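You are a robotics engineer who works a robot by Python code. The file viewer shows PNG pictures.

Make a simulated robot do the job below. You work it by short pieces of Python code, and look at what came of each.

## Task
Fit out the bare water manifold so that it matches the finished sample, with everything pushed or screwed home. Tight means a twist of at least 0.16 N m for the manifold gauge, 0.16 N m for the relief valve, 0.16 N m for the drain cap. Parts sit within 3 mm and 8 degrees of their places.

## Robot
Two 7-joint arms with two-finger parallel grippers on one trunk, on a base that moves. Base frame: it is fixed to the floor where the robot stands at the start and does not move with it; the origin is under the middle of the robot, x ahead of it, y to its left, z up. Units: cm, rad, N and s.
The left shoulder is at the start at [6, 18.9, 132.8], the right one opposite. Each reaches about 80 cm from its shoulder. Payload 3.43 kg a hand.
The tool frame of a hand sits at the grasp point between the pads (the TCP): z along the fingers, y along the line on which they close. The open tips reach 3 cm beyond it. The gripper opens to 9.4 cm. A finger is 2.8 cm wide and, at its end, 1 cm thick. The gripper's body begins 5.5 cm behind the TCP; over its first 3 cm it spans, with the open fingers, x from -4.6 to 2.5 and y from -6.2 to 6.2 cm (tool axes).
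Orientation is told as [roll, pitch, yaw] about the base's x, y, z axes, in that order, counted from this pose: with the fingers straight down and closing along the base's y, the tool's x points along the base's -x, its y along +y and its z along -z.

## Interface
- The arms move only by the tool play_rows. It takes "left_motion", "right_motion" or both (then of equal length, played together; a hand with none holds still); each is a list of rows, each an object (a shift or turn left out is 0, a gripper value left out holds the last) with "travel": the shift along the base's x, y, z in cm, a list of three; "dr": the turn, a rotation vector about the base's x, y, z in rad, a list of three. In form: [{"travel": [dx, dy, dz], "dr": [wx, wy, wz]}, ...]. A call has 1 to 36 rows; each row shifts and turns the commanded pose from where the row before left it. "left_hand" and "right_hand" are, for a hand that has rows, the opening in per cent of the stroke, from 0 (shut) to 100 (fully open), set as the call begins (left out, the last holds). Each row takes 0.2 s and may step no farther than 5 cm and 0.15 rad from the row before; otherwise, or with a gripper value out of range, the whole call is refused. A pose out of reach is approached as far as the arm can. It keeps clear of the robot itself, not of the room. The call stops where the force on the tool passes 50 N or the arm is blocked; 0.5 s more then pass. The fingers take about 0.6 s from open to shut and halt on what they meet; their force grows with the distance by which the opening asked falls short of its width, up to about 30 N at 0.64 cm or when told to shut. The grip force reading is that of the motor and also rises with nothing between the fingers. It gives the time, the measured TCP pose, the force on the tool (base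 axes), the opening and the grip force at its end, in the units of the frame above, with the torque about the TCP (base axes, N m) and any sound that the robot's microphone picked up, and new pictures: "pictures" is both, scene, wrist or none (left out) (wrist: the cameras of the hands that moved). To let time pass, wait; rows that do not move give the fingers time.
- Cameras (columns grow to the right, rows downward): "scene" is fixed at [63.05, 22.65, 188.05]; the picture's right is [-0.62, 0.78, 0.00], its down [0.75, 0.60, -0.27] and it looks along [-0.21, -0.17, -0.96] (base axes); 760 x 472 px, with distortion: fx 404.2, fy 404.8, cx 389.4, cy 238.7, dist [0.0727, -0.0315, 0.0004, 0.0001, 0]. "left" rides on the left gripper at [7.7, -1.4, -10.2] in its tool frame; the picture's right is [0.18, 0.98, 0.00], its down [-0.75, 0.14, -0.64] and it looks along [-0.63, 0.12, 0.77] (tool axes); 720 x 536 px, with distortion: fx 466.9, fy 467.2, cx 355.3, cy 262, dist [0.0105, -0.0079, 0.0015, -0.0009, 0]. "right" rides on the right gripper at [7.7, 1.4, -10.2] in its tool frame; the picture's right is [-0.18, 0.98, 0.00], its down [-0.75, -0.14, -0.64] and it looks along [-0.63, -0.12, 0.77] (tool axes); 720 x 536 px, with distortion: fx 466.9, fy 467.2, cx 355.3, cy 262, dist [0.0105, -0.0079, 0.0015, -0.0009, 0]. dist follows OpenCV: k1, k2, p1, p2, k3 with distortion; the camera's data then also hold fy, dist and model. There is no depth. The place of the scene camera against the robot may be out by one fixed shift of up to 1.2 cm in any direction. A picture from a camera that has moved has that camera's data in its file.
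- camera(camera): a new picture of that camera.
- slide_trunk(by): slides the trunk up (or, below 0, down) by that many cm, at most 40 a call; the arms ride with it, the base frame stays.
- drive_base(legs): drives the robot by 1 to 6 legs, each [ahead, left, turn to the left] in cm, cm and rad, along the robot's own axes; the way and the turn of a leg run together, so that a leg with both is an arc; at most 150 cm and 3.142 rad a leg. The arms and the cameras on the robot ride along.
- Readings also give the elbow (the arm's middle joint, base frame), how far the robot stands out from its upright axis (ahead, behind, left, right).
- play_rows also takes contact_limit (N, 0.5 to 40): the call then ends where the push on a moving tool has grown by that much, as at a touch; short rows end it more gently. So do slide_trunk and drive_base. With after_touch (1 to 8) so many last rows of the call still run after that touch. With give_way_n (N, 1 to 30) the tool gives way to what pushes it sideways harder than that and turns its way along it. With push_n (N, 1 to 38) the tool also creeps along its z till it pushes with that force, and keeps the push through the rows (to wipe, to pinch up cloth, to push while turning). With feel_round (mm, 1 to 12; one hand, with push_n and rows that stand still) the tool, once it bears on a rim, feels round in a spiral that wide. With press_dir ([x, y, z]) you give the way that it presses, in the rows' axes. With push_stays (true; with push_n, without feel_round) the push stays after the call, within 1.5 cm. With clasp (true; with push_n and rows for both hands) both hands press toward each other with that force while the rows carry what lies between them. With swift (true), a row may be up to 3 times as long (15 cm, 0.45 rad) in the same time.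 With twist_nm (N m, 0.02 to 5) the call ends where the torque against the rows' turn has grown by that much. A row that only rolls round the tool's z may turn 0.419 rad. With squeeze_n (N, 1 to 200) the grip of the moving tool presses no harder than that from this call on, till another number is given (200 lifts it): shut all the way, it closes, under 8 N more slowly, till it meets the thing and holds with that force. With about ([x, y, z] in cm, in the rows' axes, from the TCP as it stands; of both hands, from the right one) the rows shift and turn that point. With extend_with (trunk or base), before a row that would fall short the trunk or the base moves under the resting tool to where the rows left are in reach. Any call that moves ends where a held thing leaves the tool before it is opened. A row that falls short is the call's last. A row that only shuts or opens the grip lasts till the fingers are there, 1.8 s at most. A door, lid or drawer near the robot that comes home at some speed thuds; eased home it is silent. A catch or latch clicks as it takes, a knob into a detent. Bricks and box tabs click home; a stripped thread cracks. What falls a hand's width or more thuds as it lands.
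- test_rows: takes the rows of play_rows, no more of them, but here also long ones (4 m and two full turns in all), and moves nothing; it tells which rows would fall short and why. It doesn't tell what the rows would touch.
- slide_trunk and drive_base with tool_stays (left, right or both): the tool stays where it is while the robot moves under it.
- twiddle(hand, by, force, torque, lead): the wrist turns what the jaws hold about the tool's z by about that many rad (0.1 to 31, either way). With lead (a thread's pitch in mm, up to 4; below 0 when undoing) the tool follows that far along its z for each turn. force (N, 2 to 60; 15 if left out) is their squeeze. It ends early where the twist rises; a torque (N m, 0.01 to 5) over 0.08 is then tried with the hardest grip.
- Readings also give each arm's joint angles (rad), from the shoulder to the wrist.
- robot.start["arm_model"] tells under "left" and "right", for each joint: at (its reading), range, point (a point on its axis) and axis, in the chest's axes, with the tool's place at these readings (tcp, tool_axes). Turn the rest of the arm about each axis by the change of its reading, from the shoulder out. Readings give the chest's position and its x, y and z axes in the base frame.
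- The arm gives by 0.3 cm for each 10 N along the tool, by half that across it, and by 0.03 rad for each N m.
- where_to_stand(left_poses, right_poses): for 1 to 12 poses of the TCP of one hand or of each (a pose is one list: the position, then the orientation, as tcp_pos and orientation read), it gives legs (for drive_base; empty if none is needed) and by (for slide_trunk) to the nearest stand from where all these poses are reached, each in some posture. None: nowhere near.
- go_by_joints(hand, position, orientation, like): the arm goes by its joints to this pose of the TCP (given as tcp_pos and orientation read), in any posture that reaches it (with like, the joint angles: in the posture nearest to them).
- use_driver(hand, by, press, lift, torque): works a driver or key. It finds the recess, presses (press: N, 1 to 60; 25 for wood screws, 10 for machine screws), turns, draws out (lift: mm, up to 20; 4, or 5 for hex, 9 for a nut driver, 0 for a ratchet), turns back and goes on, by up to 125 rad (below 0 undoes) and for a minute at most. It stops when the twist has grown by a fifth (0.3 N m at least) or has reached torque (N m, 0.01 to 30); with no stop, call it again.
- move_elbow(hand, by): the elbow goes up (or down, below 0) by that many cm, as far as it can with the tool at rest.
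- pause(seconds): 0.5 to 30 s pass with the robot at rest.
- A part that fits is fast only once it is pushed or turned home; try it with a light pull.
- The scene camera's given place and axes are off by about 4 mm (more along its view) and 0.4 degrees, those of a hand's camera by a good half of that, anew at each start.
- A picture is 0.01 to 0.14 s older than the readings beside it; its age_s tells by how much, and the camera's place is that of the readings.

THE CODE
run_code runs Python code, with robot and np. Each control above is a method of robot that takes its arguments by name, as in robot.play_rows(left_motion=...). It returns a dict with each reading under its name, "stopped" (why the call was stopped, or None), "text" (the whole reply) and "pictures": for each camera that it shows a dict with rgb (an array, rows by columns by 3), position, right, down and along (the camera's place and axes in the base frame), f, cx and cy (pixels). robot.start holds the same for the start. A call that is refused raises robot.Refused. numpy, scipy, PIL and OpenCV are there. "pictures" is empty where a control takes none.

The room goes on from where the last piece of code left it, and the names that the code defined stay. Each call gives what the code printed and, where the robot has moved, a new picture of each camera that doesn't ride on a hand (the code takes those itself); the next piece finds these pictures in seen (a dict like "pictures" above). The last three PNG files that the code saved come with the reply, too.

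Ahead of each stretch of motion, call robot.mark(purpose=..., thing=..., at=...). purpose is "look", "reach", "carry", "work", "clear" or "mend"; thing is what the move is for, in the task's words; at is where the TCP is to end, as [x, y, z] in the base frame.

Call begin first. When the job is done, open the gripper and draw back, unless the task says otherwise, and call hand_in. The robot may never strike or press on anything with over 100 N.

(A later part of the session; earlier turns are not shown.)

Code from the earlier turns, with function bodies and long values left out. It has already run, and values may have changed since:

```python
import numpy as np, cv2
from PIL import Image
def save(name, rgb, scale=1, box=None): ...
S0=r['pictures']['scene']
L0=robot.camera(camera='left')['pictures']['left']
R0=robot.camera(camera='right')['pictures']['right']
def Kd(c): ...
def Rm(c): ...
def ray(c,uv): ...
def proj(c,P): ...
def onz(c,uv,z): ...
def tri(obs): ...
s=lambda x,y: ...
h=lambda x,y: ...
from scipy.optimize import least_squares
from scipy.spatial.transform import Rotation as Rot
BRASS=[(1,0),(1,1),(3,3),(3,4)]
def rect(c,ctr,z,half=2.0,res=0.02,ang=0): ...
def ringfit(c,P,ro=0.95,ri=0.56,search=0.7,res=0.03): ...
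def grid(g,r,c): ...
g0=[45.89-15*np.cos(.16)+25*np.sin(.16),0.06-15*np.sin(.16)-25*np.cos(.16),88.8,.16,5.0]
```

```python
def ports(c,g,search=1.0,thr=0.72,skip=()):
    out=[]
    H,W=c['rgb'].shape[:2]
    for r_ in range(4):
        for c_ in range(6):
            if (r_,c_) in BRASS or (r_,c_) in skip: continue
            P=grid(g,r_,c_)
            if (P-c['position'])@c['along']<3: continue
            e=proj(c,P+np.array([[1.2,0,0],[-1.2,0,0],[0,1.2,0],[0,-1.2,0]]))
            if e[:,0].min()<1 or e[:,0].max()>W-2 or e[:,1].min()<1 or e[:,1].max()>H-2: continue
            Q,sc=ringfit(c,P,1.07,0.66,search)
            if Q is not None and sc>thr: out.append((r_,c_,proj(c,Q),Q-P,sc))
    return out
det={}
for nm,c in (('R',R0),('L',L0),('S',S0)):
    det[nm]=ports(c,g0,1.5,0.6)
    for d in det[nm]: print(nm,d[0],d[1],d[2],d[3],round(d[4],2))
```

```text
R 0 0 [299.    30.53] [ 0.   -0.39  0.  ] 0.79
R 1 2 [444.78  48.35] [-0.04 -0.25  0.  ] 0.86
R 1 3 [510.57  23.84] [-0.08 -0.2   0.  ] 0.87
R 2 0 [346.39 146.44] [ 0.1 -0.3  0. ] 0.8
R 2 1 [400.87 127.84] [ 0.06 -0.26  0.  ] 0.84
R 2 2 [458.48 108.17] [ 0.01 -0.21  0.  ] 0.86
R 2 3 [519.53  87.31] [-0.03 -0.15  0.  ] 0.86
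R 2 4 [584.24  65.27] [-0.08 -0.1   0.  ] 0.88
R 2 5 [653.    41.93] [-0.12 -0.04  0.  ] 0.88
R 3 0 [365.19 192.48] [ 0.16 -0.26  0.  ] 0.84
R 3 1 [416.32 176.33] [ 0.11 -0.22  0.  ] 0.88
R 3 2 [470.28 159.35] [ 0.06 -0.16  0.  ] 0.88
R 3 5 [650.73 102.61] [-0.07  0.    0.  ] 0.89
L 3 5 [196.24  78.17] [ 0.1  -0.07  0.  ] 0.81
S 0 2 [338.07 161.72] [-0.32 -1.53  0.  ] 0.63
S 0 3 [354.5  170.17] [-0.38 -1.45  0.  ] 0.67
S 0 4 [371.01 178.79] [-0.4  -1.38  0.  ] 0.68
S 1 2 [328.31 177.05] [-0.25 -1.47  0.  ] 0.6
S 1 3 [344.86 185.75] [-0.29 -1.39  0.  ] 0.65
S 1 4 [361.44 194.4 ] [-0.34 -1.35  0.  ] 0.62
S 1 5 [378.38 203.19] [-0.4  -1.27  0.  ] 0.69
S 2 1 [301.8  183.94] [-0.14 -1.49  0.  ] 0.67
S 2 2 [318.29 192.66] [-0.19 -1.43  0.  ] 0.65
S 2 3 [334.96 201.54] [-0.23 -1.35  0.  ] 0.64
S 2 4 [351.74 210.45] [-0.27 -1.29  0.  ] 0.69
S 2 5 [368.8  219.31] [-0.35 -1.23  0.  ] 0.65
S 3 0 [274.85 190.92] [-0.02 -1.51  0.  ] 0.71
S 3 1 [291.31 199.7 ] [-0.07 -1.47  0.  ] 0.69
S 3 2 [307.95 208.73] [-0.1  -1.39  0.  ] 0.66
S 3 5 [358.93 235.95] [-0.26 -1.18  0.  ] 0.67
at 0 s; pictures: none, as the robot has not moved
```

```python
def corr(c,p):
    R=Rm(c); d=dict(c)
    d['position']=np.array(c['position'])+R.T@p[3:6]
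    R2=Rot.from_rotvec(p[:3]).as_matrix()@R
    d['right'],d['down'],d['along']=R2
    return d
CAL={'S':np.zeros(6),'L':np.zeros(6),'R':np.zeros(6)}
G=np.array(g0,float)
VIEWS=[('R',R0,det['R']),('L',L0,det['L']),('S',S0,ports(S0,[g0[0]-.25,g0[1]-1.4,88.8,.168,5.0],1.0,0.55))]
FREE=[[('S',S0,s(706,569)),('L',L0,(1002/4-.375,367/4-.375)),('R',R0,(240+1379/3.2-.34,317/3.2-.34))],
      [('S',S0,(200+1226/8-.44,200+557/8-.44)),('L',L0,(1002/4-.375,656/4-.375)),('R',R0,(340+1312/4-.375,150+54/4-.375))],
      [('S',S0,(310+394/8-.44,270+101/8-.44)),('L',L0,(1146/4-.375,704/4-.375)),('R',R0,(340+1403/4-.375,150+61/4-.375))],
      [('S',S0,(310+1290/8-.44,270+604/8-.44)),('L',L0,(270+1407/4-.375,160+77/4-.375))],
      [('S',S0,(200+951/8-.44,200+1027/8-.44)),('L',L0,(1080/4-.375,1189/4-.375))],
      [('S',S0,(200+391/8-.44,200+99/8-.44)),('R',R0,(340+74/4-.375,150+409/4-.375))],
      [('S',S0,s(297,43)),('R',R0,h(207,123))],
      ]
def bundle(verbose=True):
    global G
    P0=[tri([(corr(c,CAL[k]),uv) for k,c,uv in f])[0] for f in FREE]
    nv=len(VIEWS)
    x0=np.r_[G,CAL['S'],CAL['L'],CAL['R'],np.ravel(P0),np.zeros(6*nv)]
    def unpack(x): return x[:5],{'S':x[5:11],'L':x[11:17],'R':x[17:23]},x[23:23+3*len(FREE)].reshape(-1,3),x[23+3*len(FREE):].reshape(-1,6)
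    def res(x):
        g,cal,Ps,nz=unpack(x); r=[]
        for (k,c,dd),n in zip(VIEWS,nz):
            if dd:
                cc=corr(c,cal[k]+n)
                r.append(((proj(cc,np.array([grid(g,d[0],d[1]) for d in dd]))-np.array([d[2] for d in dd]))/(0.3 if k=='S' else 0.5)).ravel())
            r.append(n[:3]/0.001); r.append(n[3:]/0.03)
        for f,P in zip(FREE,Ps):
            for k,c,uv in f: r.append((proj(corr(c,cal[k]),P)-uv)/(0.5 if k=='S' else 0.8))
        r+= [cal['S'][:3]/0.007,cal['S'][3:]/1.0,cal['L'][:3]/0.004,cal['L'][3:]/0.2,cal['R'][:3]/0.004,cal['R'][3:]/0.2,[(g[4]-5)/0.05]]
        return np.concatenate(r)
    o=least_squares(res,x0,loss='soft_l1',f_scale=2)
    g,cal,Ps,nz=unpack(o.x); G=g.copy()
    for k in cal: CAL[k]=cal[k].copy()
    if verbose:
        sd=np.sqrt(np.diag(np.linalg.inv(o.jac.T@o.jac)))
        print('G',np.round(G,4).tolist(),'sd',np.round(sd[:5],3).tolist(),'rms',np.sqrt(np.mean(o.fun**2)))
        for k,i in (('S',5),('L',11),('R',17)): print(k,np.round(CAL[k],4).tolist(),np.round(sd[i:i+6],3).tolist())
    return Ps
print(bundle())
save('a.png',S0['rgb'],3,(220,0,700,280))
save('b.png',S0['rgb'],4,(0,60,300,330))
print(robot.where_to_stand(right_poses=[[77,-12,88,0,0,0.17],[35,-28,90,0,0,.17],[31,-3,90,0,0,.17]]))
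```

```text
G [35.1293, -27.387, 88.9481, 0.1672, 5.0312] sd [0.192, 0.225, 0.319, 0.003, 0.034] rms 0.19430466820092887
S [0.0004, -0.0014, 0.0003, 0.4895, 0.6782, 0.4541] [0.005, 0.005, 0.003, 0.509, 0.509, 0.547]
L [0.0, 0.001, -0.0009, -0.0309, -0.0286, -0.135] [0.004, 0.004, 0.004, 0.178, 0.169, 0.185]
R [0.0001, 0.0006, 0.0005, 0.0389, 0.031, 0.1018] [0.003, 0.003, 0.003, 0.181, 0.168, 0.182]
[[ 47.34   3.36  85.8 ]
 [ 53.18   3.81  87.09]
 [ 54.63   6.9   85.71]
 [ 49.45  37.89  85.08]
 [ 69.34   6.55  86.82]
 [ 58.34 -27.07  87.21]
 [ 36.57 -41.37  88.47]]
{'stopped': None, 'text': 'legs: None\nby: None', 'legs': None, 'by': None, 'pictures': {}}
at 0 s; pictures: scene, a.png, b.png
```

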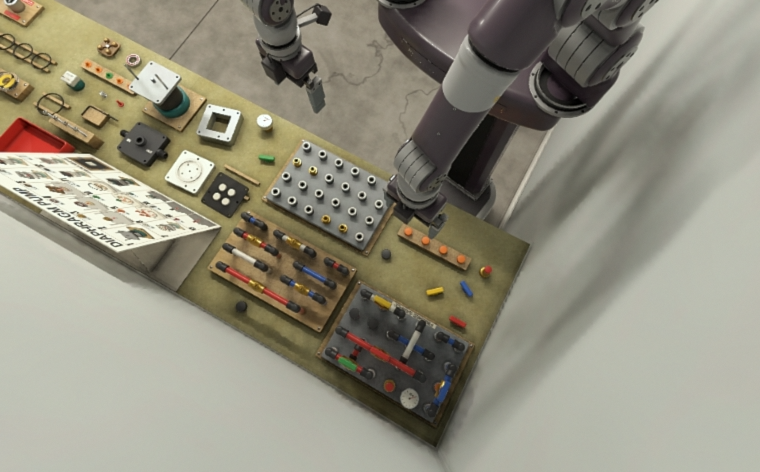

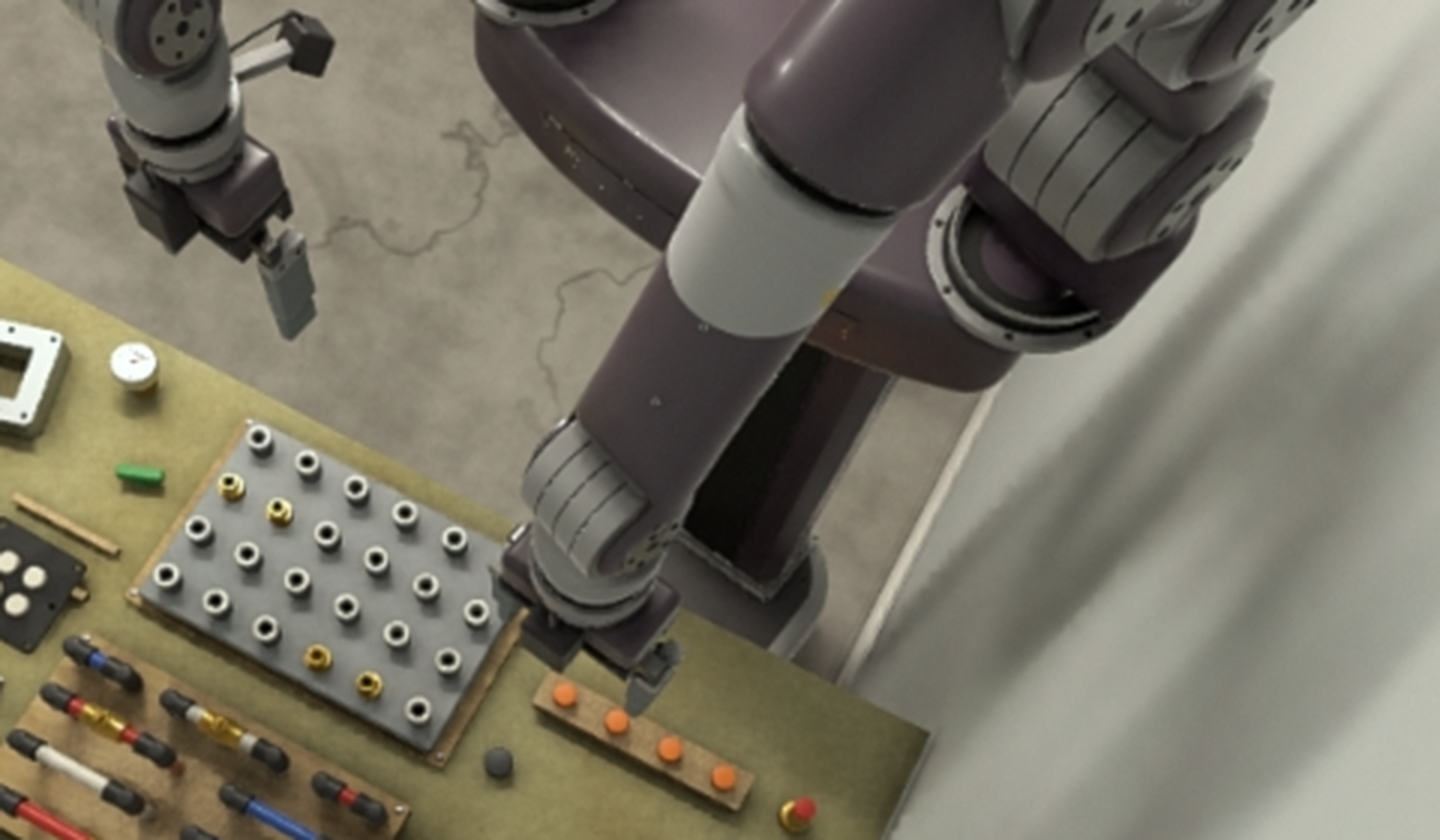

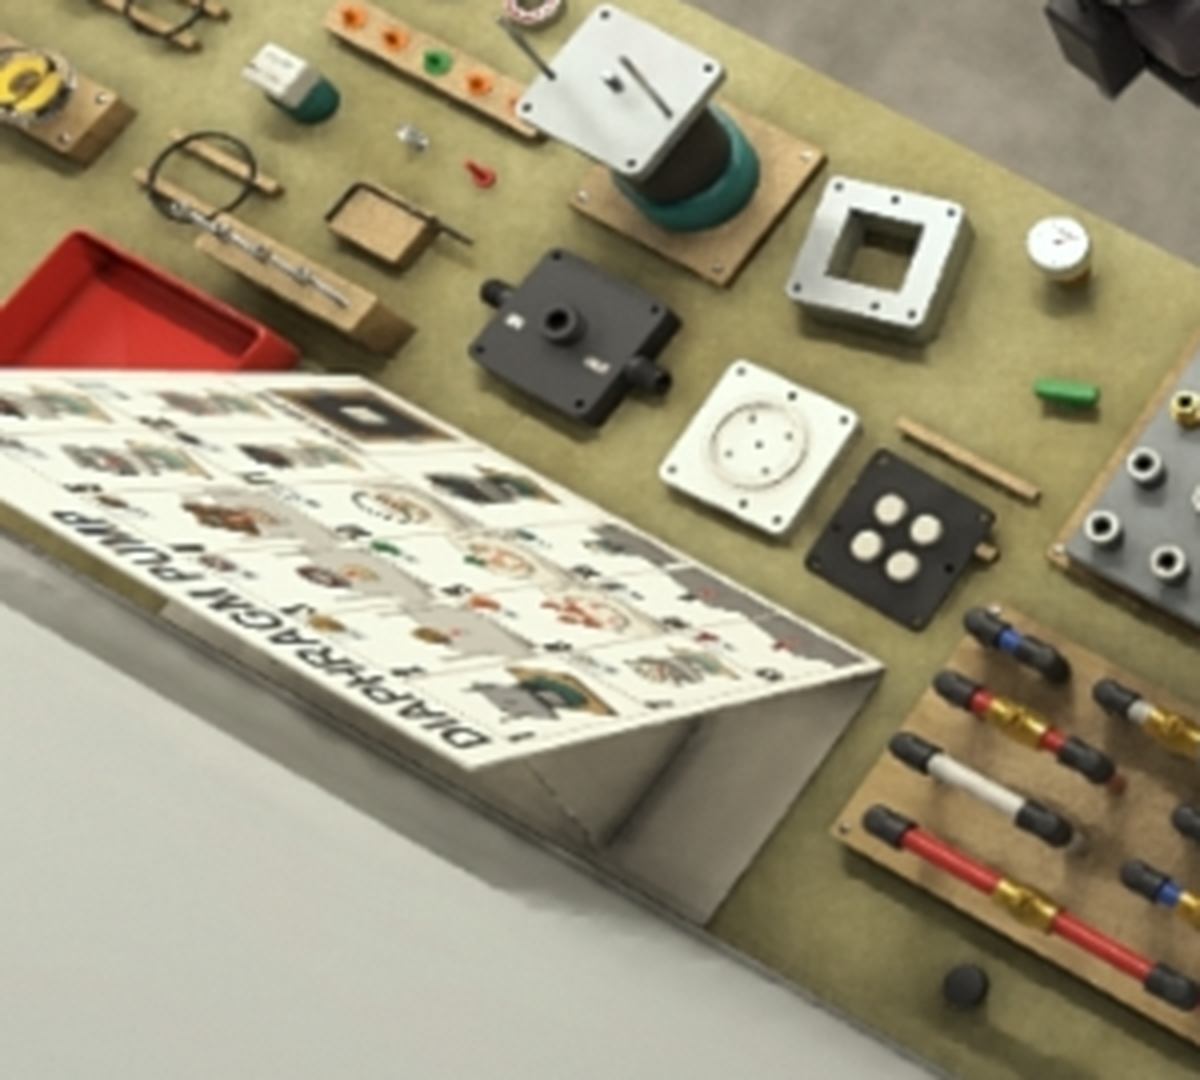

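```python
S=corr(S0,CAL['S'])
for n,p in dict(cap2=s(205,786),cap1=s(785,577),relief=s(1184,648),plug0=s(872,486),plug3=s(1085,597),tc=s(1362,537),tf=s(988,1350),te=s(420,80),post1=(882/4,60+668/4),post2=(708/4,60+925/4),post3=(362/4,60+378/4)).items():
    print(n,onz(S,p,86.5),onz(S,p,84.6))
for z in (110,115,120,125,130): print('poster top',onz(S,(470/4,60+768/4),z))
for z in (110,115,120,123): print('chest',onz(S,(220+545/3,150/3),z),onz(S,(220+640/3,232/3),z),onz(S,(220+970/3,390/3),z))
def w(**k):
    r=robot.where_to_stand(**k); return r['legs'],r['by']
cap2=[77.3,-12,87.5,0,0,0.17]
print(w(right_poses=[cap2]))
print(w(left_poses=[cap2]))
print(w(right_poses=[cap2,[40,-27,92,0,0,.17]]))
print(w(right_poses=[cap2,[40,-27,92,0,0,.17],[35,-27,92,0,0,.17]]))
print(w(right_poses=[[71,-12,96,0,0,1.74],[43,-16,100,0,0,1.74]]))
print(w(left_poses=[[33,29,88,0,0,0.17],[47,-10,92,0,0,.17]]))
print(w(left_poses=[[34,22,88,0,0,0.17],[34,-22,92,0,0,.17]]))
```

```text
cap2 [ 77.1  -11.87  86.5 ] [ 77.36 -12.53  84.6 ]
cap1 [44.77  7.79 86.5 ] [44.42  7.5  84.6 ]
relief [32.68 30.36 86.5 ] [32.11 30.49 84.6 ]
plug0 [36.49  8.44 86.5 ] [35.99  8.15 84.6 ]
plug3 [33.88 23.58 86.5 ] [33.33 23.59 84.6 ]
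tc [19.68 35.08 86.5 ] [18.87 35.3  84.6 ]
tf [72.26 44.23 86.5 ] [72.43 44.62 84.6 ]
te [ 32.82 -34.14  86.5 ] [ 32.25 -35.22  84.6 ]
post1 [ 65.72 -30.11  86.5 ] [ 65.76 -31.11  84.6 ]
post2 [ 83.99 -26.56  86.5 ] [ 84.38 -27.5   84.6 ]
post3 [ 72.34 -70.8   86.5 ] [ 72.51 -72.57  84.6 ]
poster top [ 80.74 -29.22 110.  ]
poster top [ 79.61 -25.82 115.  ]
poster top [ 78.47 -22.43 120.  ]
poster top [ 77.34 -19.03 125.  ]
poster top [ 76.2  -15.64 130.  ]
chest [ 10.   -15.18 110.  ] [ 11.2   -5.35 110.  ] [  7.2   20.73 110.  ]
chest [ 13.43 -12.69 115.  ] [ 14.55  -3.5  115.  ] [ 10.81  20.9  115.  ]
chest [ 16.87 -10.2  120.  ] [ 17.91  -1.64 120.  ] [ 14.43  21.07 120.  ]
chest [ 18.92  -8.71 123.  ] [ 19.92  -0.53 123.  ] [ 16.59  21.17 123.  ]
([[7.5, -22.5, 0.0], [0.0, 0.0, 1.571]], -20.0)
(None, None)
([[7.5, -22.5, 0.0], [0.0, 0.0, 1.571]], -10.0)
(None, None)
([[7.5, -22.5, 0.0], [0.0, 0.0, 1.571]], 0.0)
([[0.0, -7.5, 0.0]], -10.0)
([[0.0, -15.0, 0.0]], 0.0)
at 0 s; pictures: scene
```

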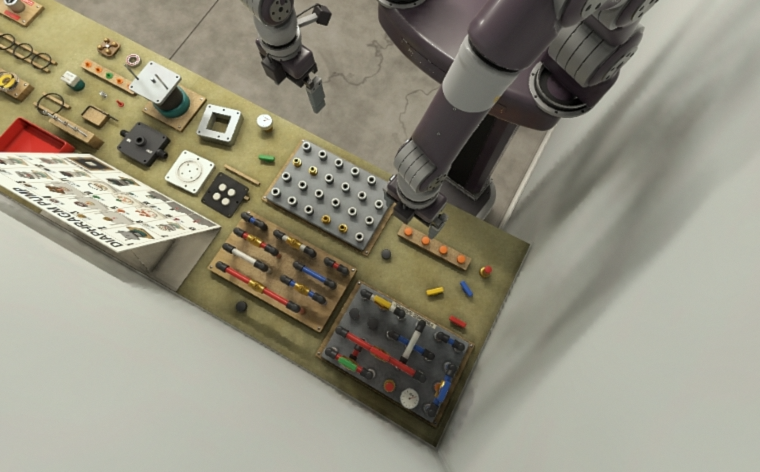

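```python
import time
for x in (60,63,66,69,72,75):
    t=time.time()
    print(x,w(left_poses=[[x,19,92,0,0,0]],right_poses=[[x,-19,92,0,0,0]]), w(left_poses=[[x,4,92,0,0,0]],right_poses=[[x,-34,92,0,0,0]]),w(right_poses=[[x,-12,92,0,0,0]]),round(time.time()-t,1))
print(robot.test_rows(right_motion=[{'travel':[42.8,11,-28],'dr':[0,0,0]}])['text'])
print(robot.test_rows(right_motion=[{'travel':[2,-18,-27],'dr':[0,0,0]}])['text'])
print(robot.test_rows(left_motion=[{'travel':[5,-3,-25],'dr':[0,0,0]}])['text'])
for z in (0,10,20,30,40): print(z,onz(S,(220+825/3,580/3),z),onz(S,(220+790/3,650/3),z),onz(S,(220+765/3,597/3),z),onz(S,(220+680/3,545/3),z))
print(onz(S,(220+840/3,685/3),0),onz(S,(220+990/3,400/3),0))
```

```text
60 ([], -10.0) ([[7.5, -30.0, 0.0], [0.0, 0.0, 0.262]], -20.0) ([[0.0, -7.5, 0.0], [0.0, 0.0, 0.524]], -10.0) 1.5
63 (None, None) ([[7.5, -37.5, 0.0]], -10.0) ([[0.0, -7.5, 0.0], [0.0, 0.0, 0.524]], -20.0) 1.8
66 (None, None) (None, None) ([[0.0, -7.5, 0.0], [0.0, 0.0, 0.524]], -20.0) 1.3
69 (None, None) (None, None) ([[7.5, -22.5, 0.0], [0.0, 0.0, 1.571]], 0.0) 1.1
72 (None, None) (None, None) ([[7.5, -22.5, 0.0], [0.0, 0.0, 1.571]], -10.0) 1.1
75 (None, None) (None, None) ([[7.5, -22.5, 0.0], [0.0, 0.0, 1.571]], -20.0) 1.1
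right hand would fall short: row 1 (row 1: joint 6 at its end (1 is at the shoulder); short by 18.2 cm and 0.0 rad; no clear posture reaches the last pose from here; it does with the base 20.0 cm ahead and 0.0 to the left and the trunk moved by -15.0; with extend_with the robot looks for a place from which the rows are in reach)
every row is in reach
every row is in reach
0 [-28.58  17.51  -0.  ] [-15.07  20.    -0.  ] [-20.06  11.53   0.  ] [-18.85  -4.86   0.  ]
10 [-23.68  17.82  10.  ] [-10.9   20.18  10.  ] [-15.62  12.16  10.  ] [-14.47  -3.36  10.  ]
20 [-18.79  18.13  20.  ] [-6.73 20.36 20.  ] [-11.18  12.79  20.  ] [-10.1   -1.85  20.  ]
30 [-13.89  18.45  30.  ] [-2.55 20.54 30.  ] [-6.74 13.42 30.  ] [-5.72 -0.35 30.  ]
40 [-9.   18.76 40.  ] [ 1.62 20.72 40.  ] [-2.3  14.06 40.  ] [-1.35  1.16 40.  ]
[-15.16  29.65   0.  ] [-72.76  20.67   0.  ]
at 0 s; pictures: scene
```

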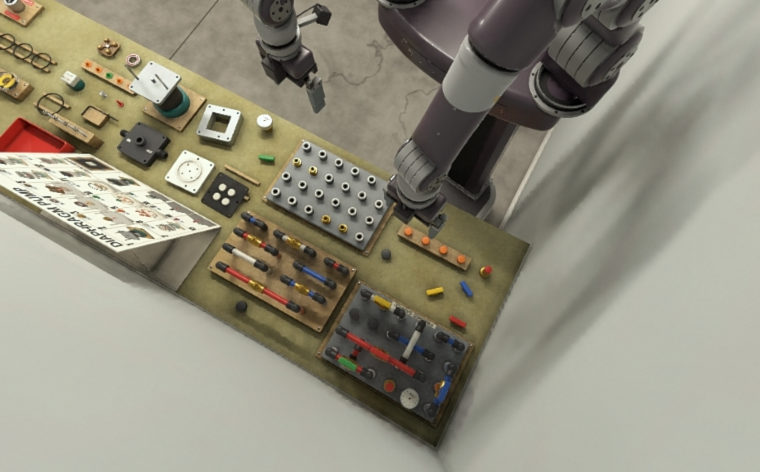

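```python
def Rtool(o):
    return Rot.from_euler('xyz',o).as_matrix()@np.diag([-1.,1,-1])
ST=dict(robot.start)
def tt(hand,p,o,st=None):
    st=st or ST
    d=np.array(p)-st[hand+'_tcp_pos']; dr=(Rot.from_euler('xyz',o)*Rot.from_euler('xyz',st[hand+'_orientation']).inv()).as_rotvec()
    return robot.test_rows(**{hand+'_motion':[{'travel':d.tolist(),'dr':dr.tolist()}]})['text'][:150]
for x in (59,60,61,62,63): print(x,tt('right',[x,-19,100],[0,0,0]))
for x in (64,66,68,70): print(x,tt('right',[x,-19,100],[0,-0.26,0]))
for x in (20,22,24,26,28): print(x,tt('right',[x,-19,100],[0,0,0]),'|',tt('right',[x,-19,115],[0,0,0]))
save('a.png',S0['rgb'],8,(420,110,560,260))
```

```text
59 every row is in reach
60 every row is in reach
61 every row is in reach
62 every row is in reach
63 right hand would fall short: row 1 (row 1: joint 6 at its end (1 is at the shoulder); short by 0.6 cm and 0.0 rad; no clear posture reaches the last p
64 every row is in reach
66 every row is in reach
68 every row is in reach
70 right hand would fall short: row 1 (row 1: joint 6 at its end (1 is at the shoulder); short by 0.7 cm and 0.0 rad; the last pose is in reach with the 
20 right hand would fall short: row 1 (row 1: the arm would meet the robot's body; short by 10.7 cm and 0.0 rad; another posture of the arm reaches the l | right hand would fall short: row 1 (row 1: the arm would meet the robot's body; short by 3.8 cm and 0.0 rad; no clear posture reaches the last pose fr
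22 right hand would fall short: row 1 (row 1: the arm would meet the robot's body; short by 8.3 cm and 0.0 rad; another posture of the arm reaches the la | right hand would fall short: row 1 (row 1: the arm would meet the robot's body; short by 1.9 cm and 0.0 rad; no clear posture reaches the last pose fr
24 right hand would fall short: row 1 (row 1: the arm would meet the robot's body; short by 5.4 cm and 0.0 rad; another posture of the arm reaches the la | every row is in reach
26 every row is in reach | every row is in reach
28 every row is in reach | every row is in reach
at 0 s; pictures: scene, a.png
```

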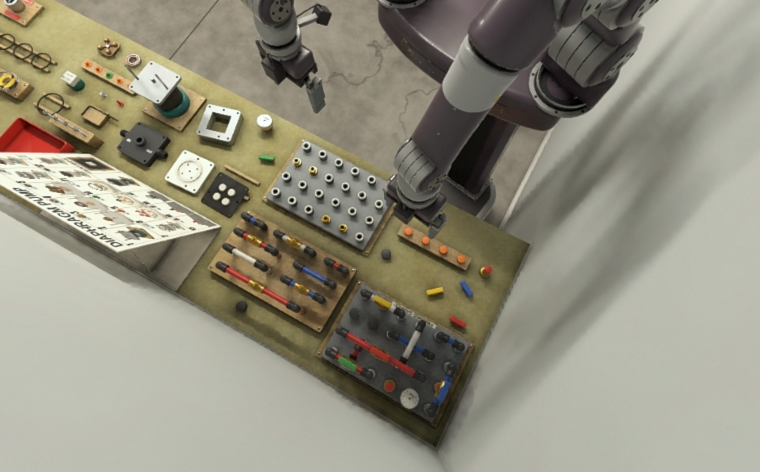

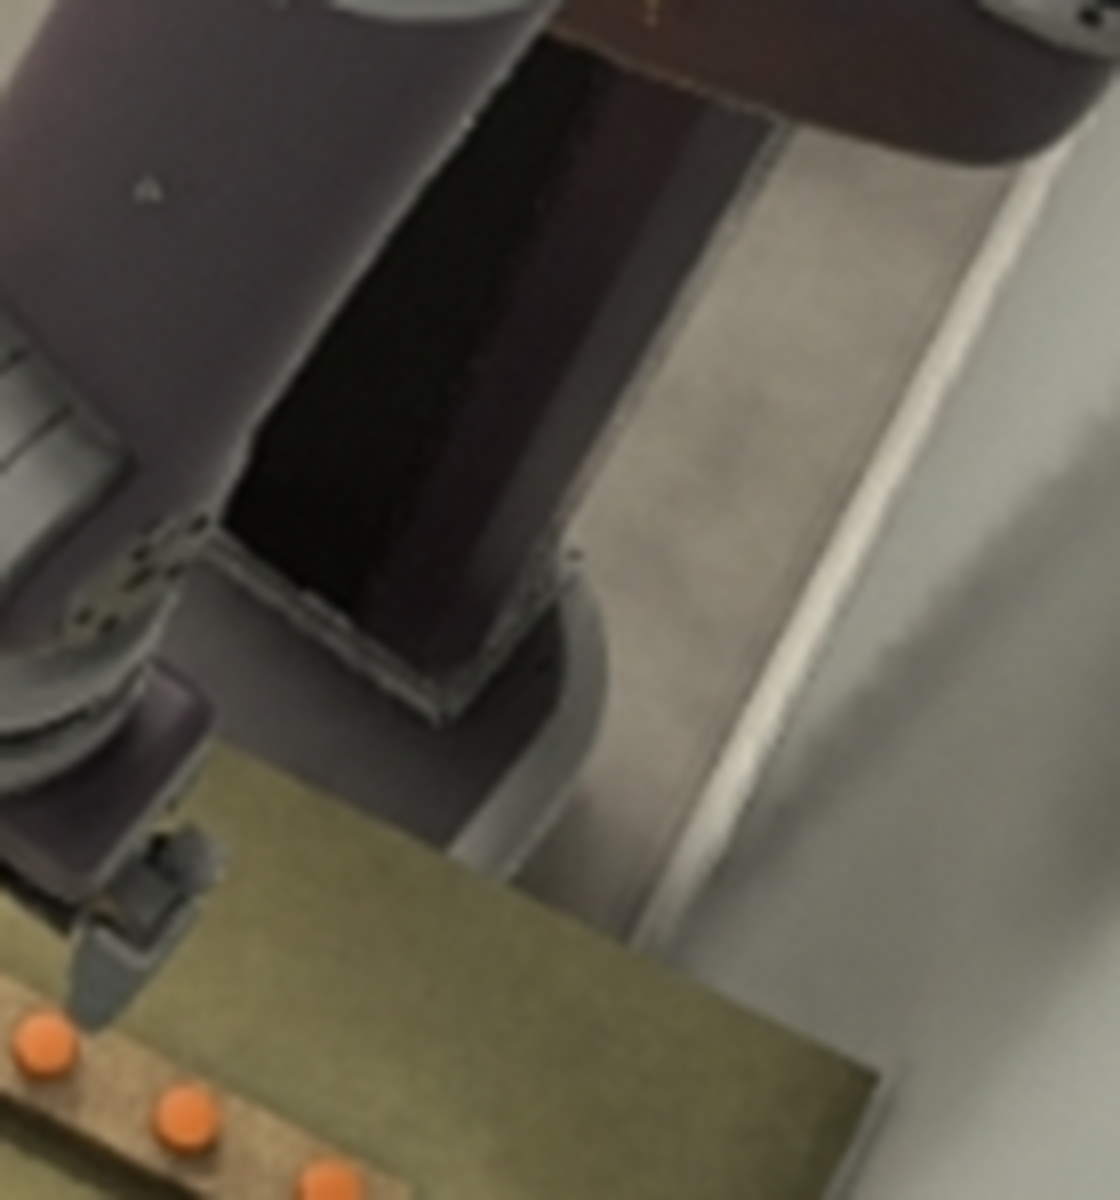

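```python
def gridcrop(rgb,box,sc,step=10,marks=()):
    x0,y0,x1,y1=box
    im=np.array(Image.fromarray(np.asarray(rgb).astype(np.uint8)).crop(box).resize(((x1-x0)*sc,(y1-y0)*sc),Image.BICUBIC))
    for x in range((x0//step+1)*step,x1,step):
        X=int((x-x0+.5)*sc); cv2.line(im,(X,0),(X,8),(0,255,255),1); cv2.putText(im,str(x),(X-12,20),0,0.38,(0,255,255),1)
    for y in range((y0//step+1)*step,y1,step):
        Y=int((y-y0+.5)*sc); cv2.line(im,(0,Y),(8,Y),(0,255,255),1); cv2.putText(im,str(y),(10,Y+4),0,0.38,(0,255,255),1)
    for m in marks:
        cv2.drawMarker(im,(int((m[0]-x0+.5)*sc),int((m[1]-y0+.5)*sc)),(255,0,255),cv2.MARKER_CROSS,9,1)
    return im
def tips(st,hand,w=4.7,xs=(1.4,1.0,0,-1.0,-1.4)):
    R=Rtool(st[hand+'_orientation']); p=np.array(st[hand+'_tcp_pos'])
    return np.array([p+R@[x,y,3] for y in (-w,w) for x in xs])
mR=proj(R0,tips(ST,'right')); mL=proj(L0,tips(ST,'left'))
Image.fromarray(np.hstack([gridcrop(R0['rgb'],(150,150,240,270),8,marks=mR),gridcrop(R0['rgb'],(480,100,570,220),8,marks=mR)])).save('a.png')
Image.fromarray(np.hstack([gridcrop(L0['rgb'],(150,100,240,220),8,marks=mL),gridcrop(L0['rgb'],(470,150,560,270),8,marks=mL)])).save('b.png')
for c,hd in ((L0,'left'),(R0,'right')):
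    R=Rtool(ST[hd+'_orientation']); print(R.T@(c['position']-ST[hd+'_tcp_pos']), np.round(Rm(c)@R,4).tolist())
```

```text
[  7.5   -1.65 -10.07] [[0.1857, 0.9826, -0.0003], [-0.7533, 0.1422, -0.6421], [-0.6309, 0.1195, 0.7666]]
[  7.71   1.46 -10.1 ] [[-0.1821, 0.9833, 0.0007], [-0.7539, -0.1391, -0.6421], [-0.6313, -0.1175, 0.7666]]
at 0 s; pictures: a.png, b.png
```

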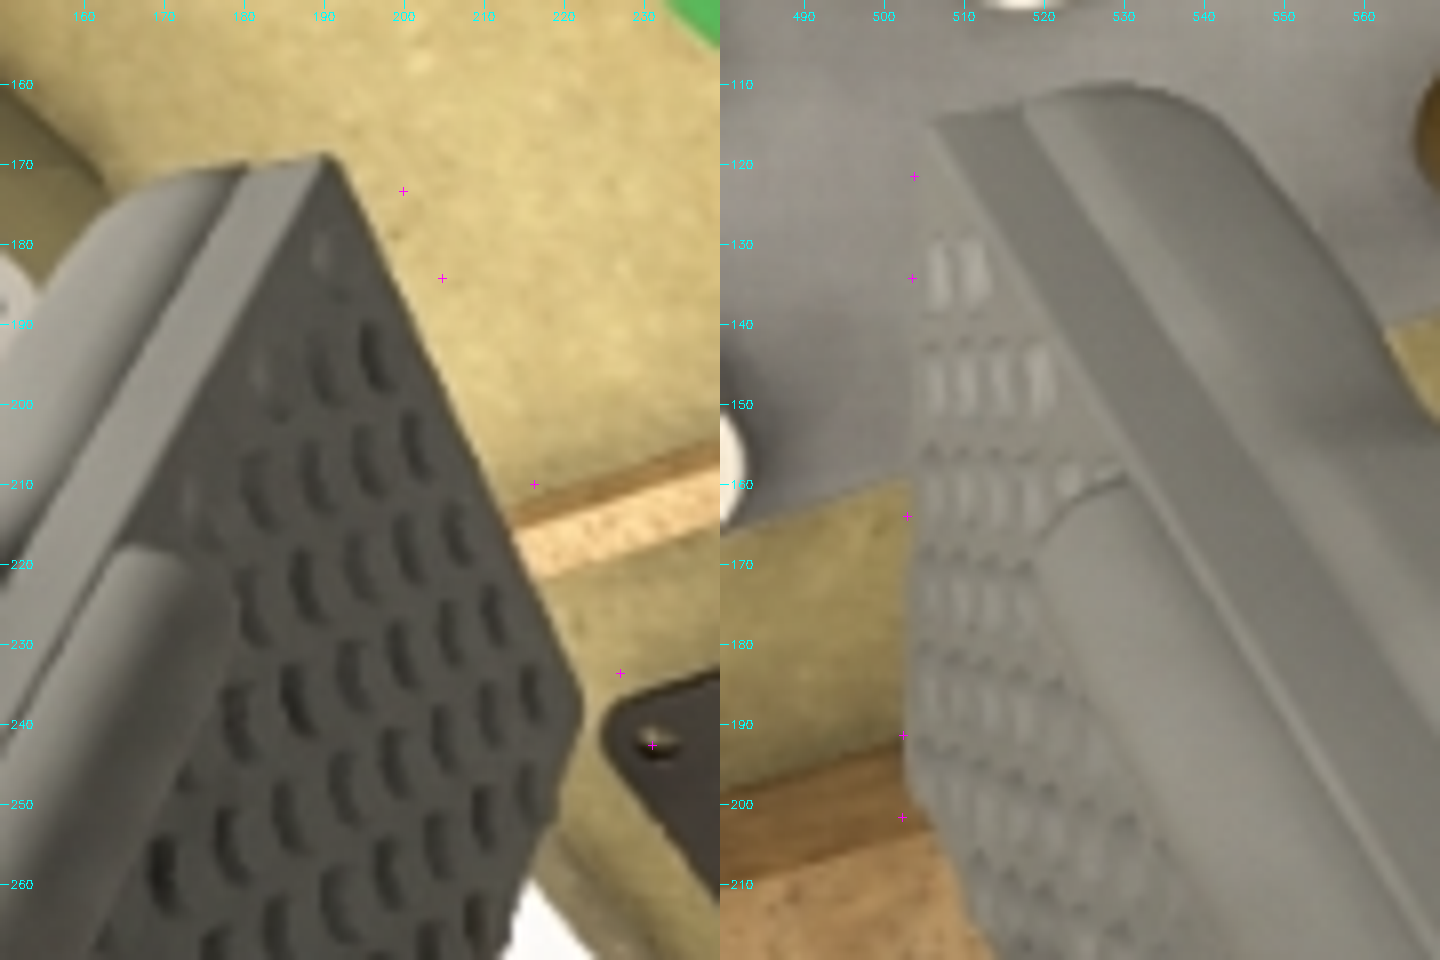

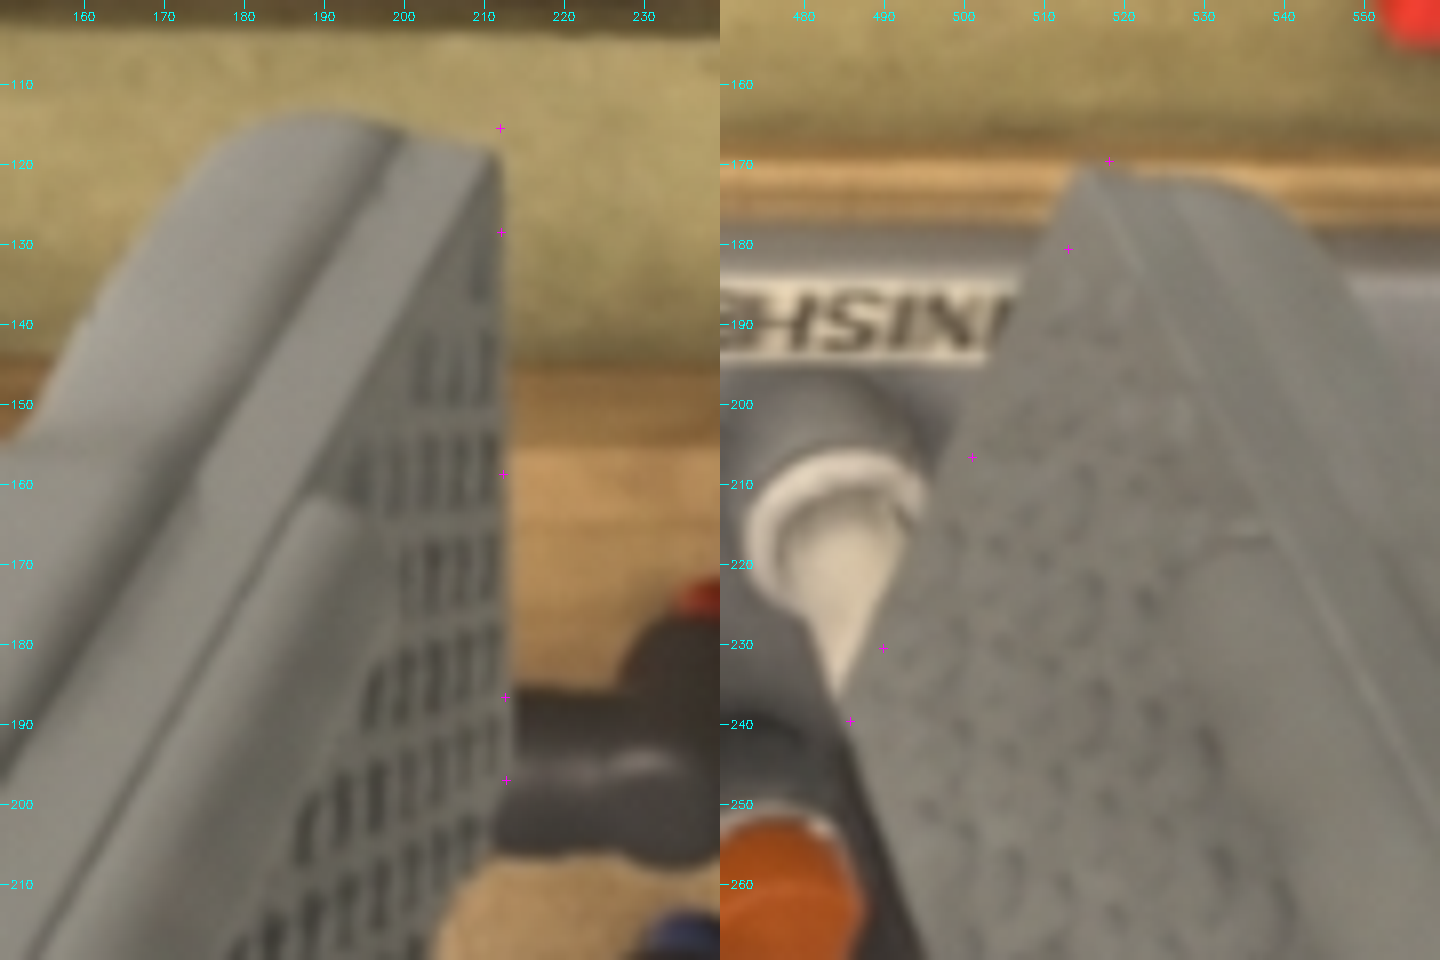

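```python
r=robot.camera(camera='left'); print(r.keys()); print(r['text'])
FING=[('L',L0,ST,'left',[(211.5,118.3),(213.5,198),(515,169.8),(483.5,237)]),('R',R0,ST,'right',[(190.3,168.3),(222.7,238),(505.8,114),(502.5,197.5)])]
def bundle(verbose=True):
    global G,FG
    P0=[tri([(corr(c,CAL[k]),uv) for k,c,uv in f])[0] for f in FREE]
    nv=len(VIEWS)
    x0=np.r_[G,CAL['S'],CAL['L'],CAL['R'],1.4,3.0,4.7,np.ravel(P0),np.zeros(6*nv)]
    def unpack(x): return x[:5],{'S':x[5:11],'L':x[11:17],'R':x[17:23]},x[23:26],x[26:26+3*len(FREE)].reshape(-1,3),x[26+3*len(FREE):].reshape(-1,6)
    def res(x):
        g,cal,fg,Ps,nz=unpack(x); r=[]
        for (k,c,dd),n in zip(VIEWS,nz):
            if dd:
                cc=corr(c,cal[k]+n)
                r.append(((proj(cc,np.array([grid(g,d[0],d[1]) for d in dd]))-np.array([d[2] for d in dd]))/(0.25 if k=='S' else 0.4)).ravel())
            r.append(n[:3]/0.001); r.append(n[3:]/0.03)
        for f,P in zip(FREE,Ps):
            for k,c,uv in f: r.append((proj(corr(c,cal[k]),P)-uv)/(0.4 if k=='S' else 0.7))
        for k,c,st,hd,uv in FING:
            R=Rtool(st[hd+'_orientation']); p=np.array(st[hd+'_tcp_pos'])
            Q=np.array([p+R@[sx*fg[0],sy*fg[2],fg[1]] for sy in(-1,1) for sx in (1,-1)])
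            r.append(((proj(corr(c,cal[k]),Q)-np.array(uv))/np.array([[.7,.7],[.7,1.5],[.7,.7],[.7,1.5]])).ravel())
        pr=np.array([.004,.004,.004,.2,.2,.45])
        r+= [cal['S']/np.array([.007,.007,.007,1,1,1.3]),cal['L']/pr,cal['R']/pr,[(g[4]-5)/0.03],(fg-[1.4,3,4.7])/[.06,.08,.03]]
        return np.concatenate(r)
    o=least_squares(res,x0,loss='soft_l1',f_scale=2)
    g,cal,FG,Ps,nz=unpack(o.x); G=g.copy()
    for k in cal: CAL[k]=cal[k].copy()
    if verbose:
        sd=np.sqrt(np.diag(np.linalg.inv(o.jac.T@o.jac)))
        print('G',np.round(G,4).tolist(),'sd',np.round(sd[:5],3).tolist(),'rms',np.sqrt(np.mean(o.fun**2)),'fing',FG)
        for k,i in (('S',5),('L',11),('R',17)): print(k,np.round(CAL[k],4).tolist(),np.round(sd[i:i+6],3).tolist())
    return Ps
print(bundle())
for c,k,hd in ((L0,'L','left'),(R0,'R','right')):
    cc=corr(c,CAL[k]);R=Rtool(ST[hd+'_orientation']); print(R.T@(cc['position']-ST[hd+'_tcp_pos']))
Image.fromarray(np.hstack([gridcrop(R0['rgb'],(100,40,190,120),8),gridcrop(R0['rgb'],(210,100,290,180),8)])).save('a.png')
Image.fromarray(np.hstack([gridcrop(S0['rgb'],(470,255,505,290),20,5),gridcrop(S0['rgb'],(248,105,283,140),20,5)])).save('b.png')
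Image.fromarray(np.hstack([gridcrop(L0['rgb'],(455,65,535,135),7),gridcrop(L0['rgb'],(555,15,625,85),7),gridcrop(L0['rgb'],(545,110,615,180),7)])).save('c.png')
```

```text
dict_keys(['stopped', 'text', 'taken', 'pictures'])
taken
G [35.3748, -27.2967, 88.7989, 0.1698, 5.0157] sd [0.094, 0.087, 0.193, 0.002, 0.017] rms 0.30268882832416083 fing [1.38 3.   4.71]
S [0.0016, -0.0019, 0.0028, 0.3579, 0.7004, 0.7815] [0.004, 0.004, 0.002, 0.453, 0.433, 0.349]
L [0.0029, 0.0025, -0.0037, 0.0741, -0.0189, -0.1914] [0.003, 0.003, 0.002, 0.058, 0.068, 0.111]
R [-0.0008, -0.0018, 0.0019, 0.107, 0.0944, 0.4919] [0.002, 0.002, 0.002, 0.041, 0.061, 0.108]
[[ 47.48   3.41  85.65]
 [ 53.31   3.85  86.98]
 [ 54.77   6.95  85.61]
 [ 49.52  37.83  85.4 ]
 [ 69.41   6.61  86.93]
 [ 58.52 -26.91  87.08]
 [ 36.85 -41.2   88.36]]
[  7.65  -1.6  -10.21]
[ 7.31  1.5  -9.78]
at 0 s; pictures: a.png, b.png, c.png
```

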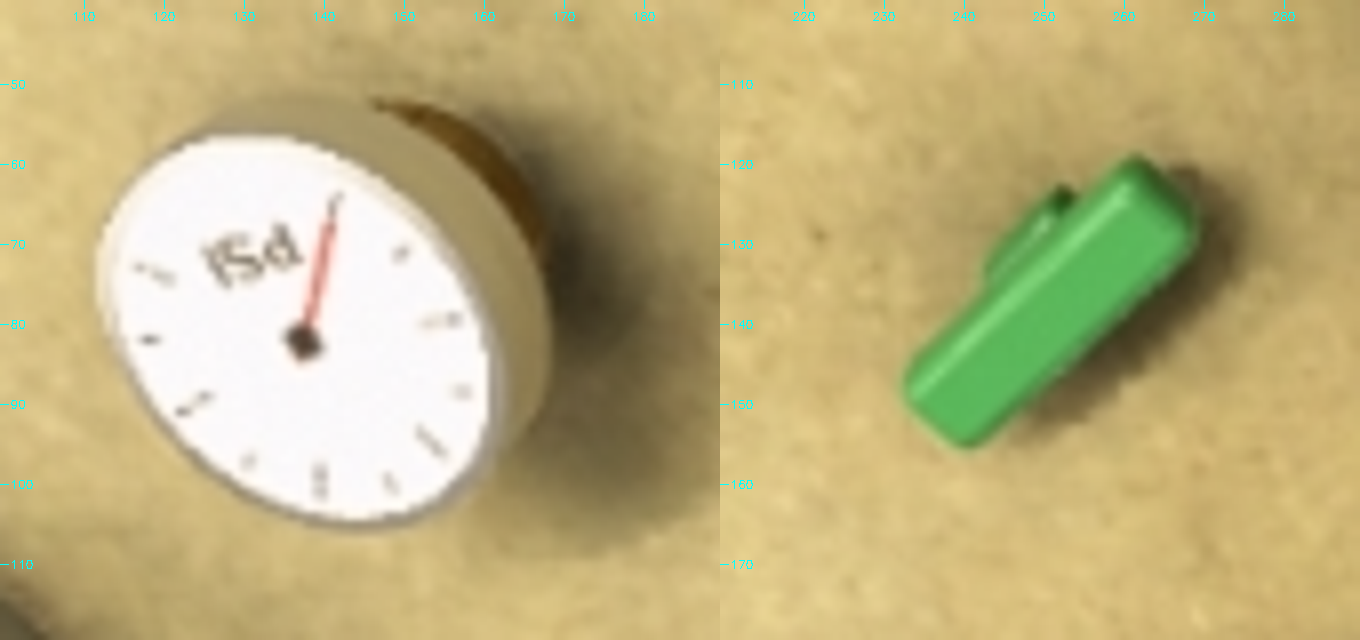

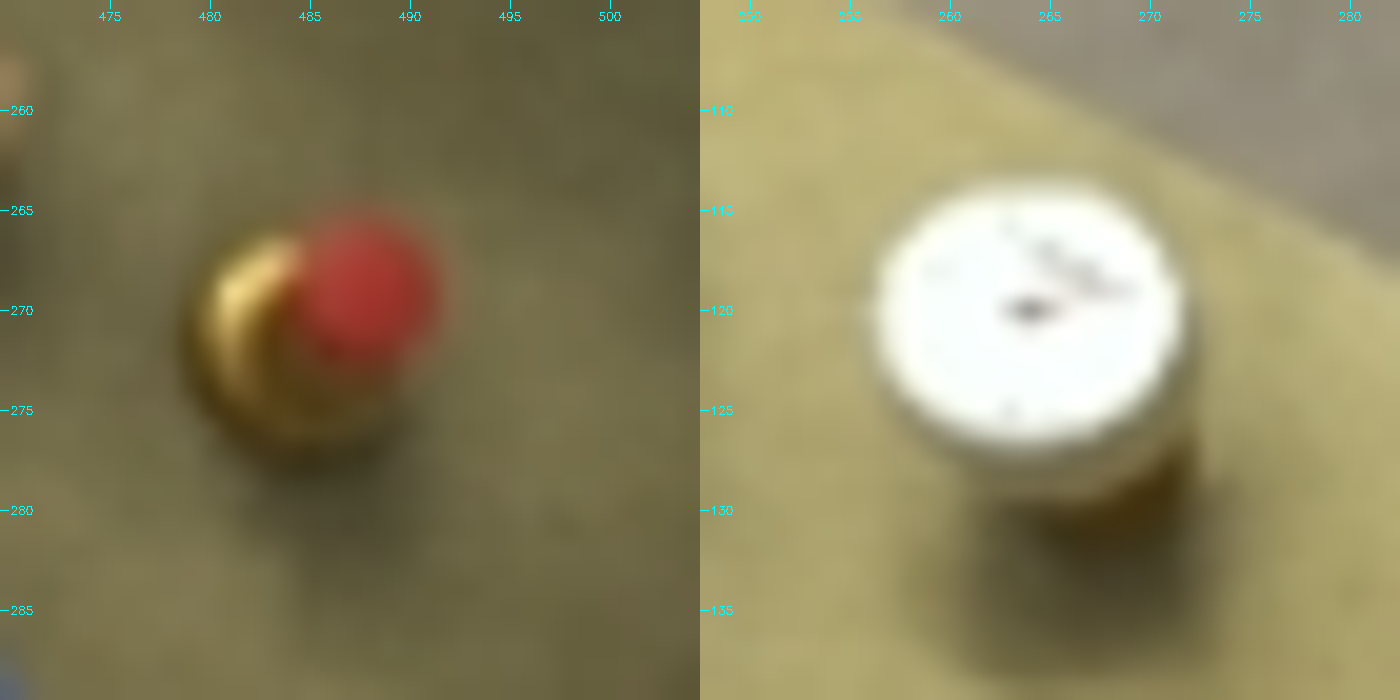

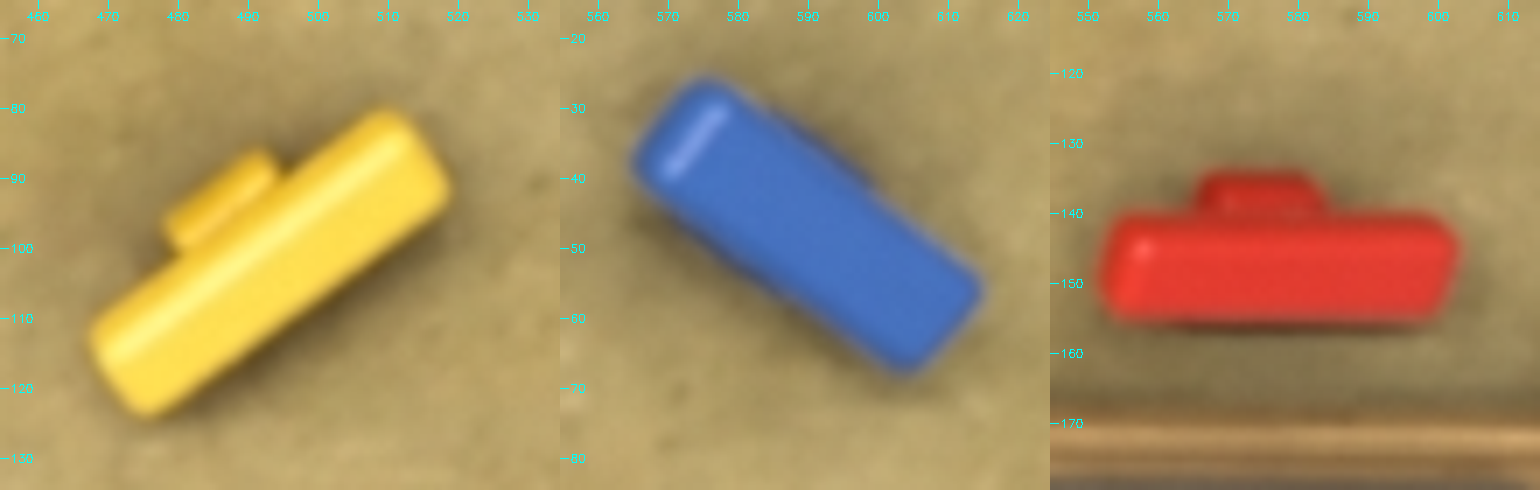

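```python
S=corr(S0,CAL['S']); Lc=corr(L0,CAL['L']); Rc=corr(R0,CAL['R'])
A=G[3]; rh=np.array([np.cos(A),np.sin(A),0]); ch=np.array([-np.sin(A),np.cos(A),0])
du=lambda P:np.array([P@rh,P@ch,P[2]])
xy=lambda d,u,z:d*rh+u*ch+np.array([0,0,z])
im=rect(S,xy(55,-12,0),84.8,45,0.06,A)
for d in range(10,101,10):
    Y=int(750-(d-55)/0.06); cv2.line(im,(0,Y),(15,Y),(0,255,255),1); cv2.putText(im,str(d),(18,Y+4),0,.5,(0,255,255),1)
for u in range(-50,31,10):
    X=int(750-(u+12)/0.06); cv2.line(im,(X,0),(X,15),(0,255,255),1); cv2.putText(im,str(u),(X-10,30),0,.5,(0,255,255),1)
Image.fromarray(im).save('a.png')
print('edge R',du(onz(Rc,h(0,99),84.8)),du(onz(Rc,h(215,0),84.8)))
s2=lambda x,y:(200+x/8-.44,200+y/8-.44); b4=lambda x,y:(340+x/4-.375,150+y/4-.375); c4=lambda x,y:(x/4-.375,y/4-.375)
for n,o in dict(blueshort_R=[(S,s2(353,123)),(Rc,b4(130,515))],blueshort_L=[(S,s2(493,205)),(Rc,b4(318,466))],whitev_R=[(S,s2(615,265)),(Rc,b4(490,418))],
   redshort_L=[(S,s2(1157,565)),(Rc,b4(1345,187)),(Lc,c4(938,803))],redv_R=[(S,s2(295,247)),(Rc,b4(260,675))],redv_L=[(S,s2(578,405)),(Rc,b4(640,583))],
   bluepl_L=[(S,s2(1058,672)),(Lc,c4(927,967))],bluev_L=[(S,s2(965,793)),(Lc,c4(935,1185))]).items():
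    P,e=tri(o); print(n,du(P),e)
for z in (96,97,98): print(du(onz(S,s2(153,517),z)),du(onz(S,s2(757,863),z)))
print(du(onz(S,s2(330,850),86.3)))
```

```text
edge R [ 24.68 -59.13  84.8 ] [ 24.68 -44.35  84.8 ]
blueshort_R [ 54.75 -35.47  90.12] [array([0.2, 0.1]), array([-0.3,  0.2])]
blueshort_L [ 54.9  -30.31  89.99] [array([-0.1, -0. ]), array([ 0.1, -0.1])]
whitev_R [ 54.73 -25.83  90.17] [array([0.1, 0. ]), array([-0.2,  0.2])]
redshort_L [54.75 -6.17 90.38] [array([ 0.7, -0. ]), array([-1.3,  2.1]), array([-0., -1.])]
redv_R [ 59.15 -33.43  92.7 ] [array([0.3, 0.1]), array([-0.6,  0.5])]
redv_L [ 59.2  -23.38  92.71] [array([0.2, 0. ]), array([-0.4,  0.4])]
bluepl_L [59.09 -7.13 90.54] [array([0.3, 0.2]), array([-0.9,  0. ])]
bluev_L [63.56 -7.17 92.94] [array([0.3, 0.2]), array([-1.,  0.])]
[ 67.93 -30.82  96.  ] [ 68.02 -10.66  96.  ]
[ 67.91 -30.35  97.  ] [ 68.   -10.41  97.  ]
[ 67.89 -29.88  98.  ] [ 67.98 -10.16  98.  ]
[ 74.06 -24.69  86.3 ]
at 0 s; pictures: a.png
```

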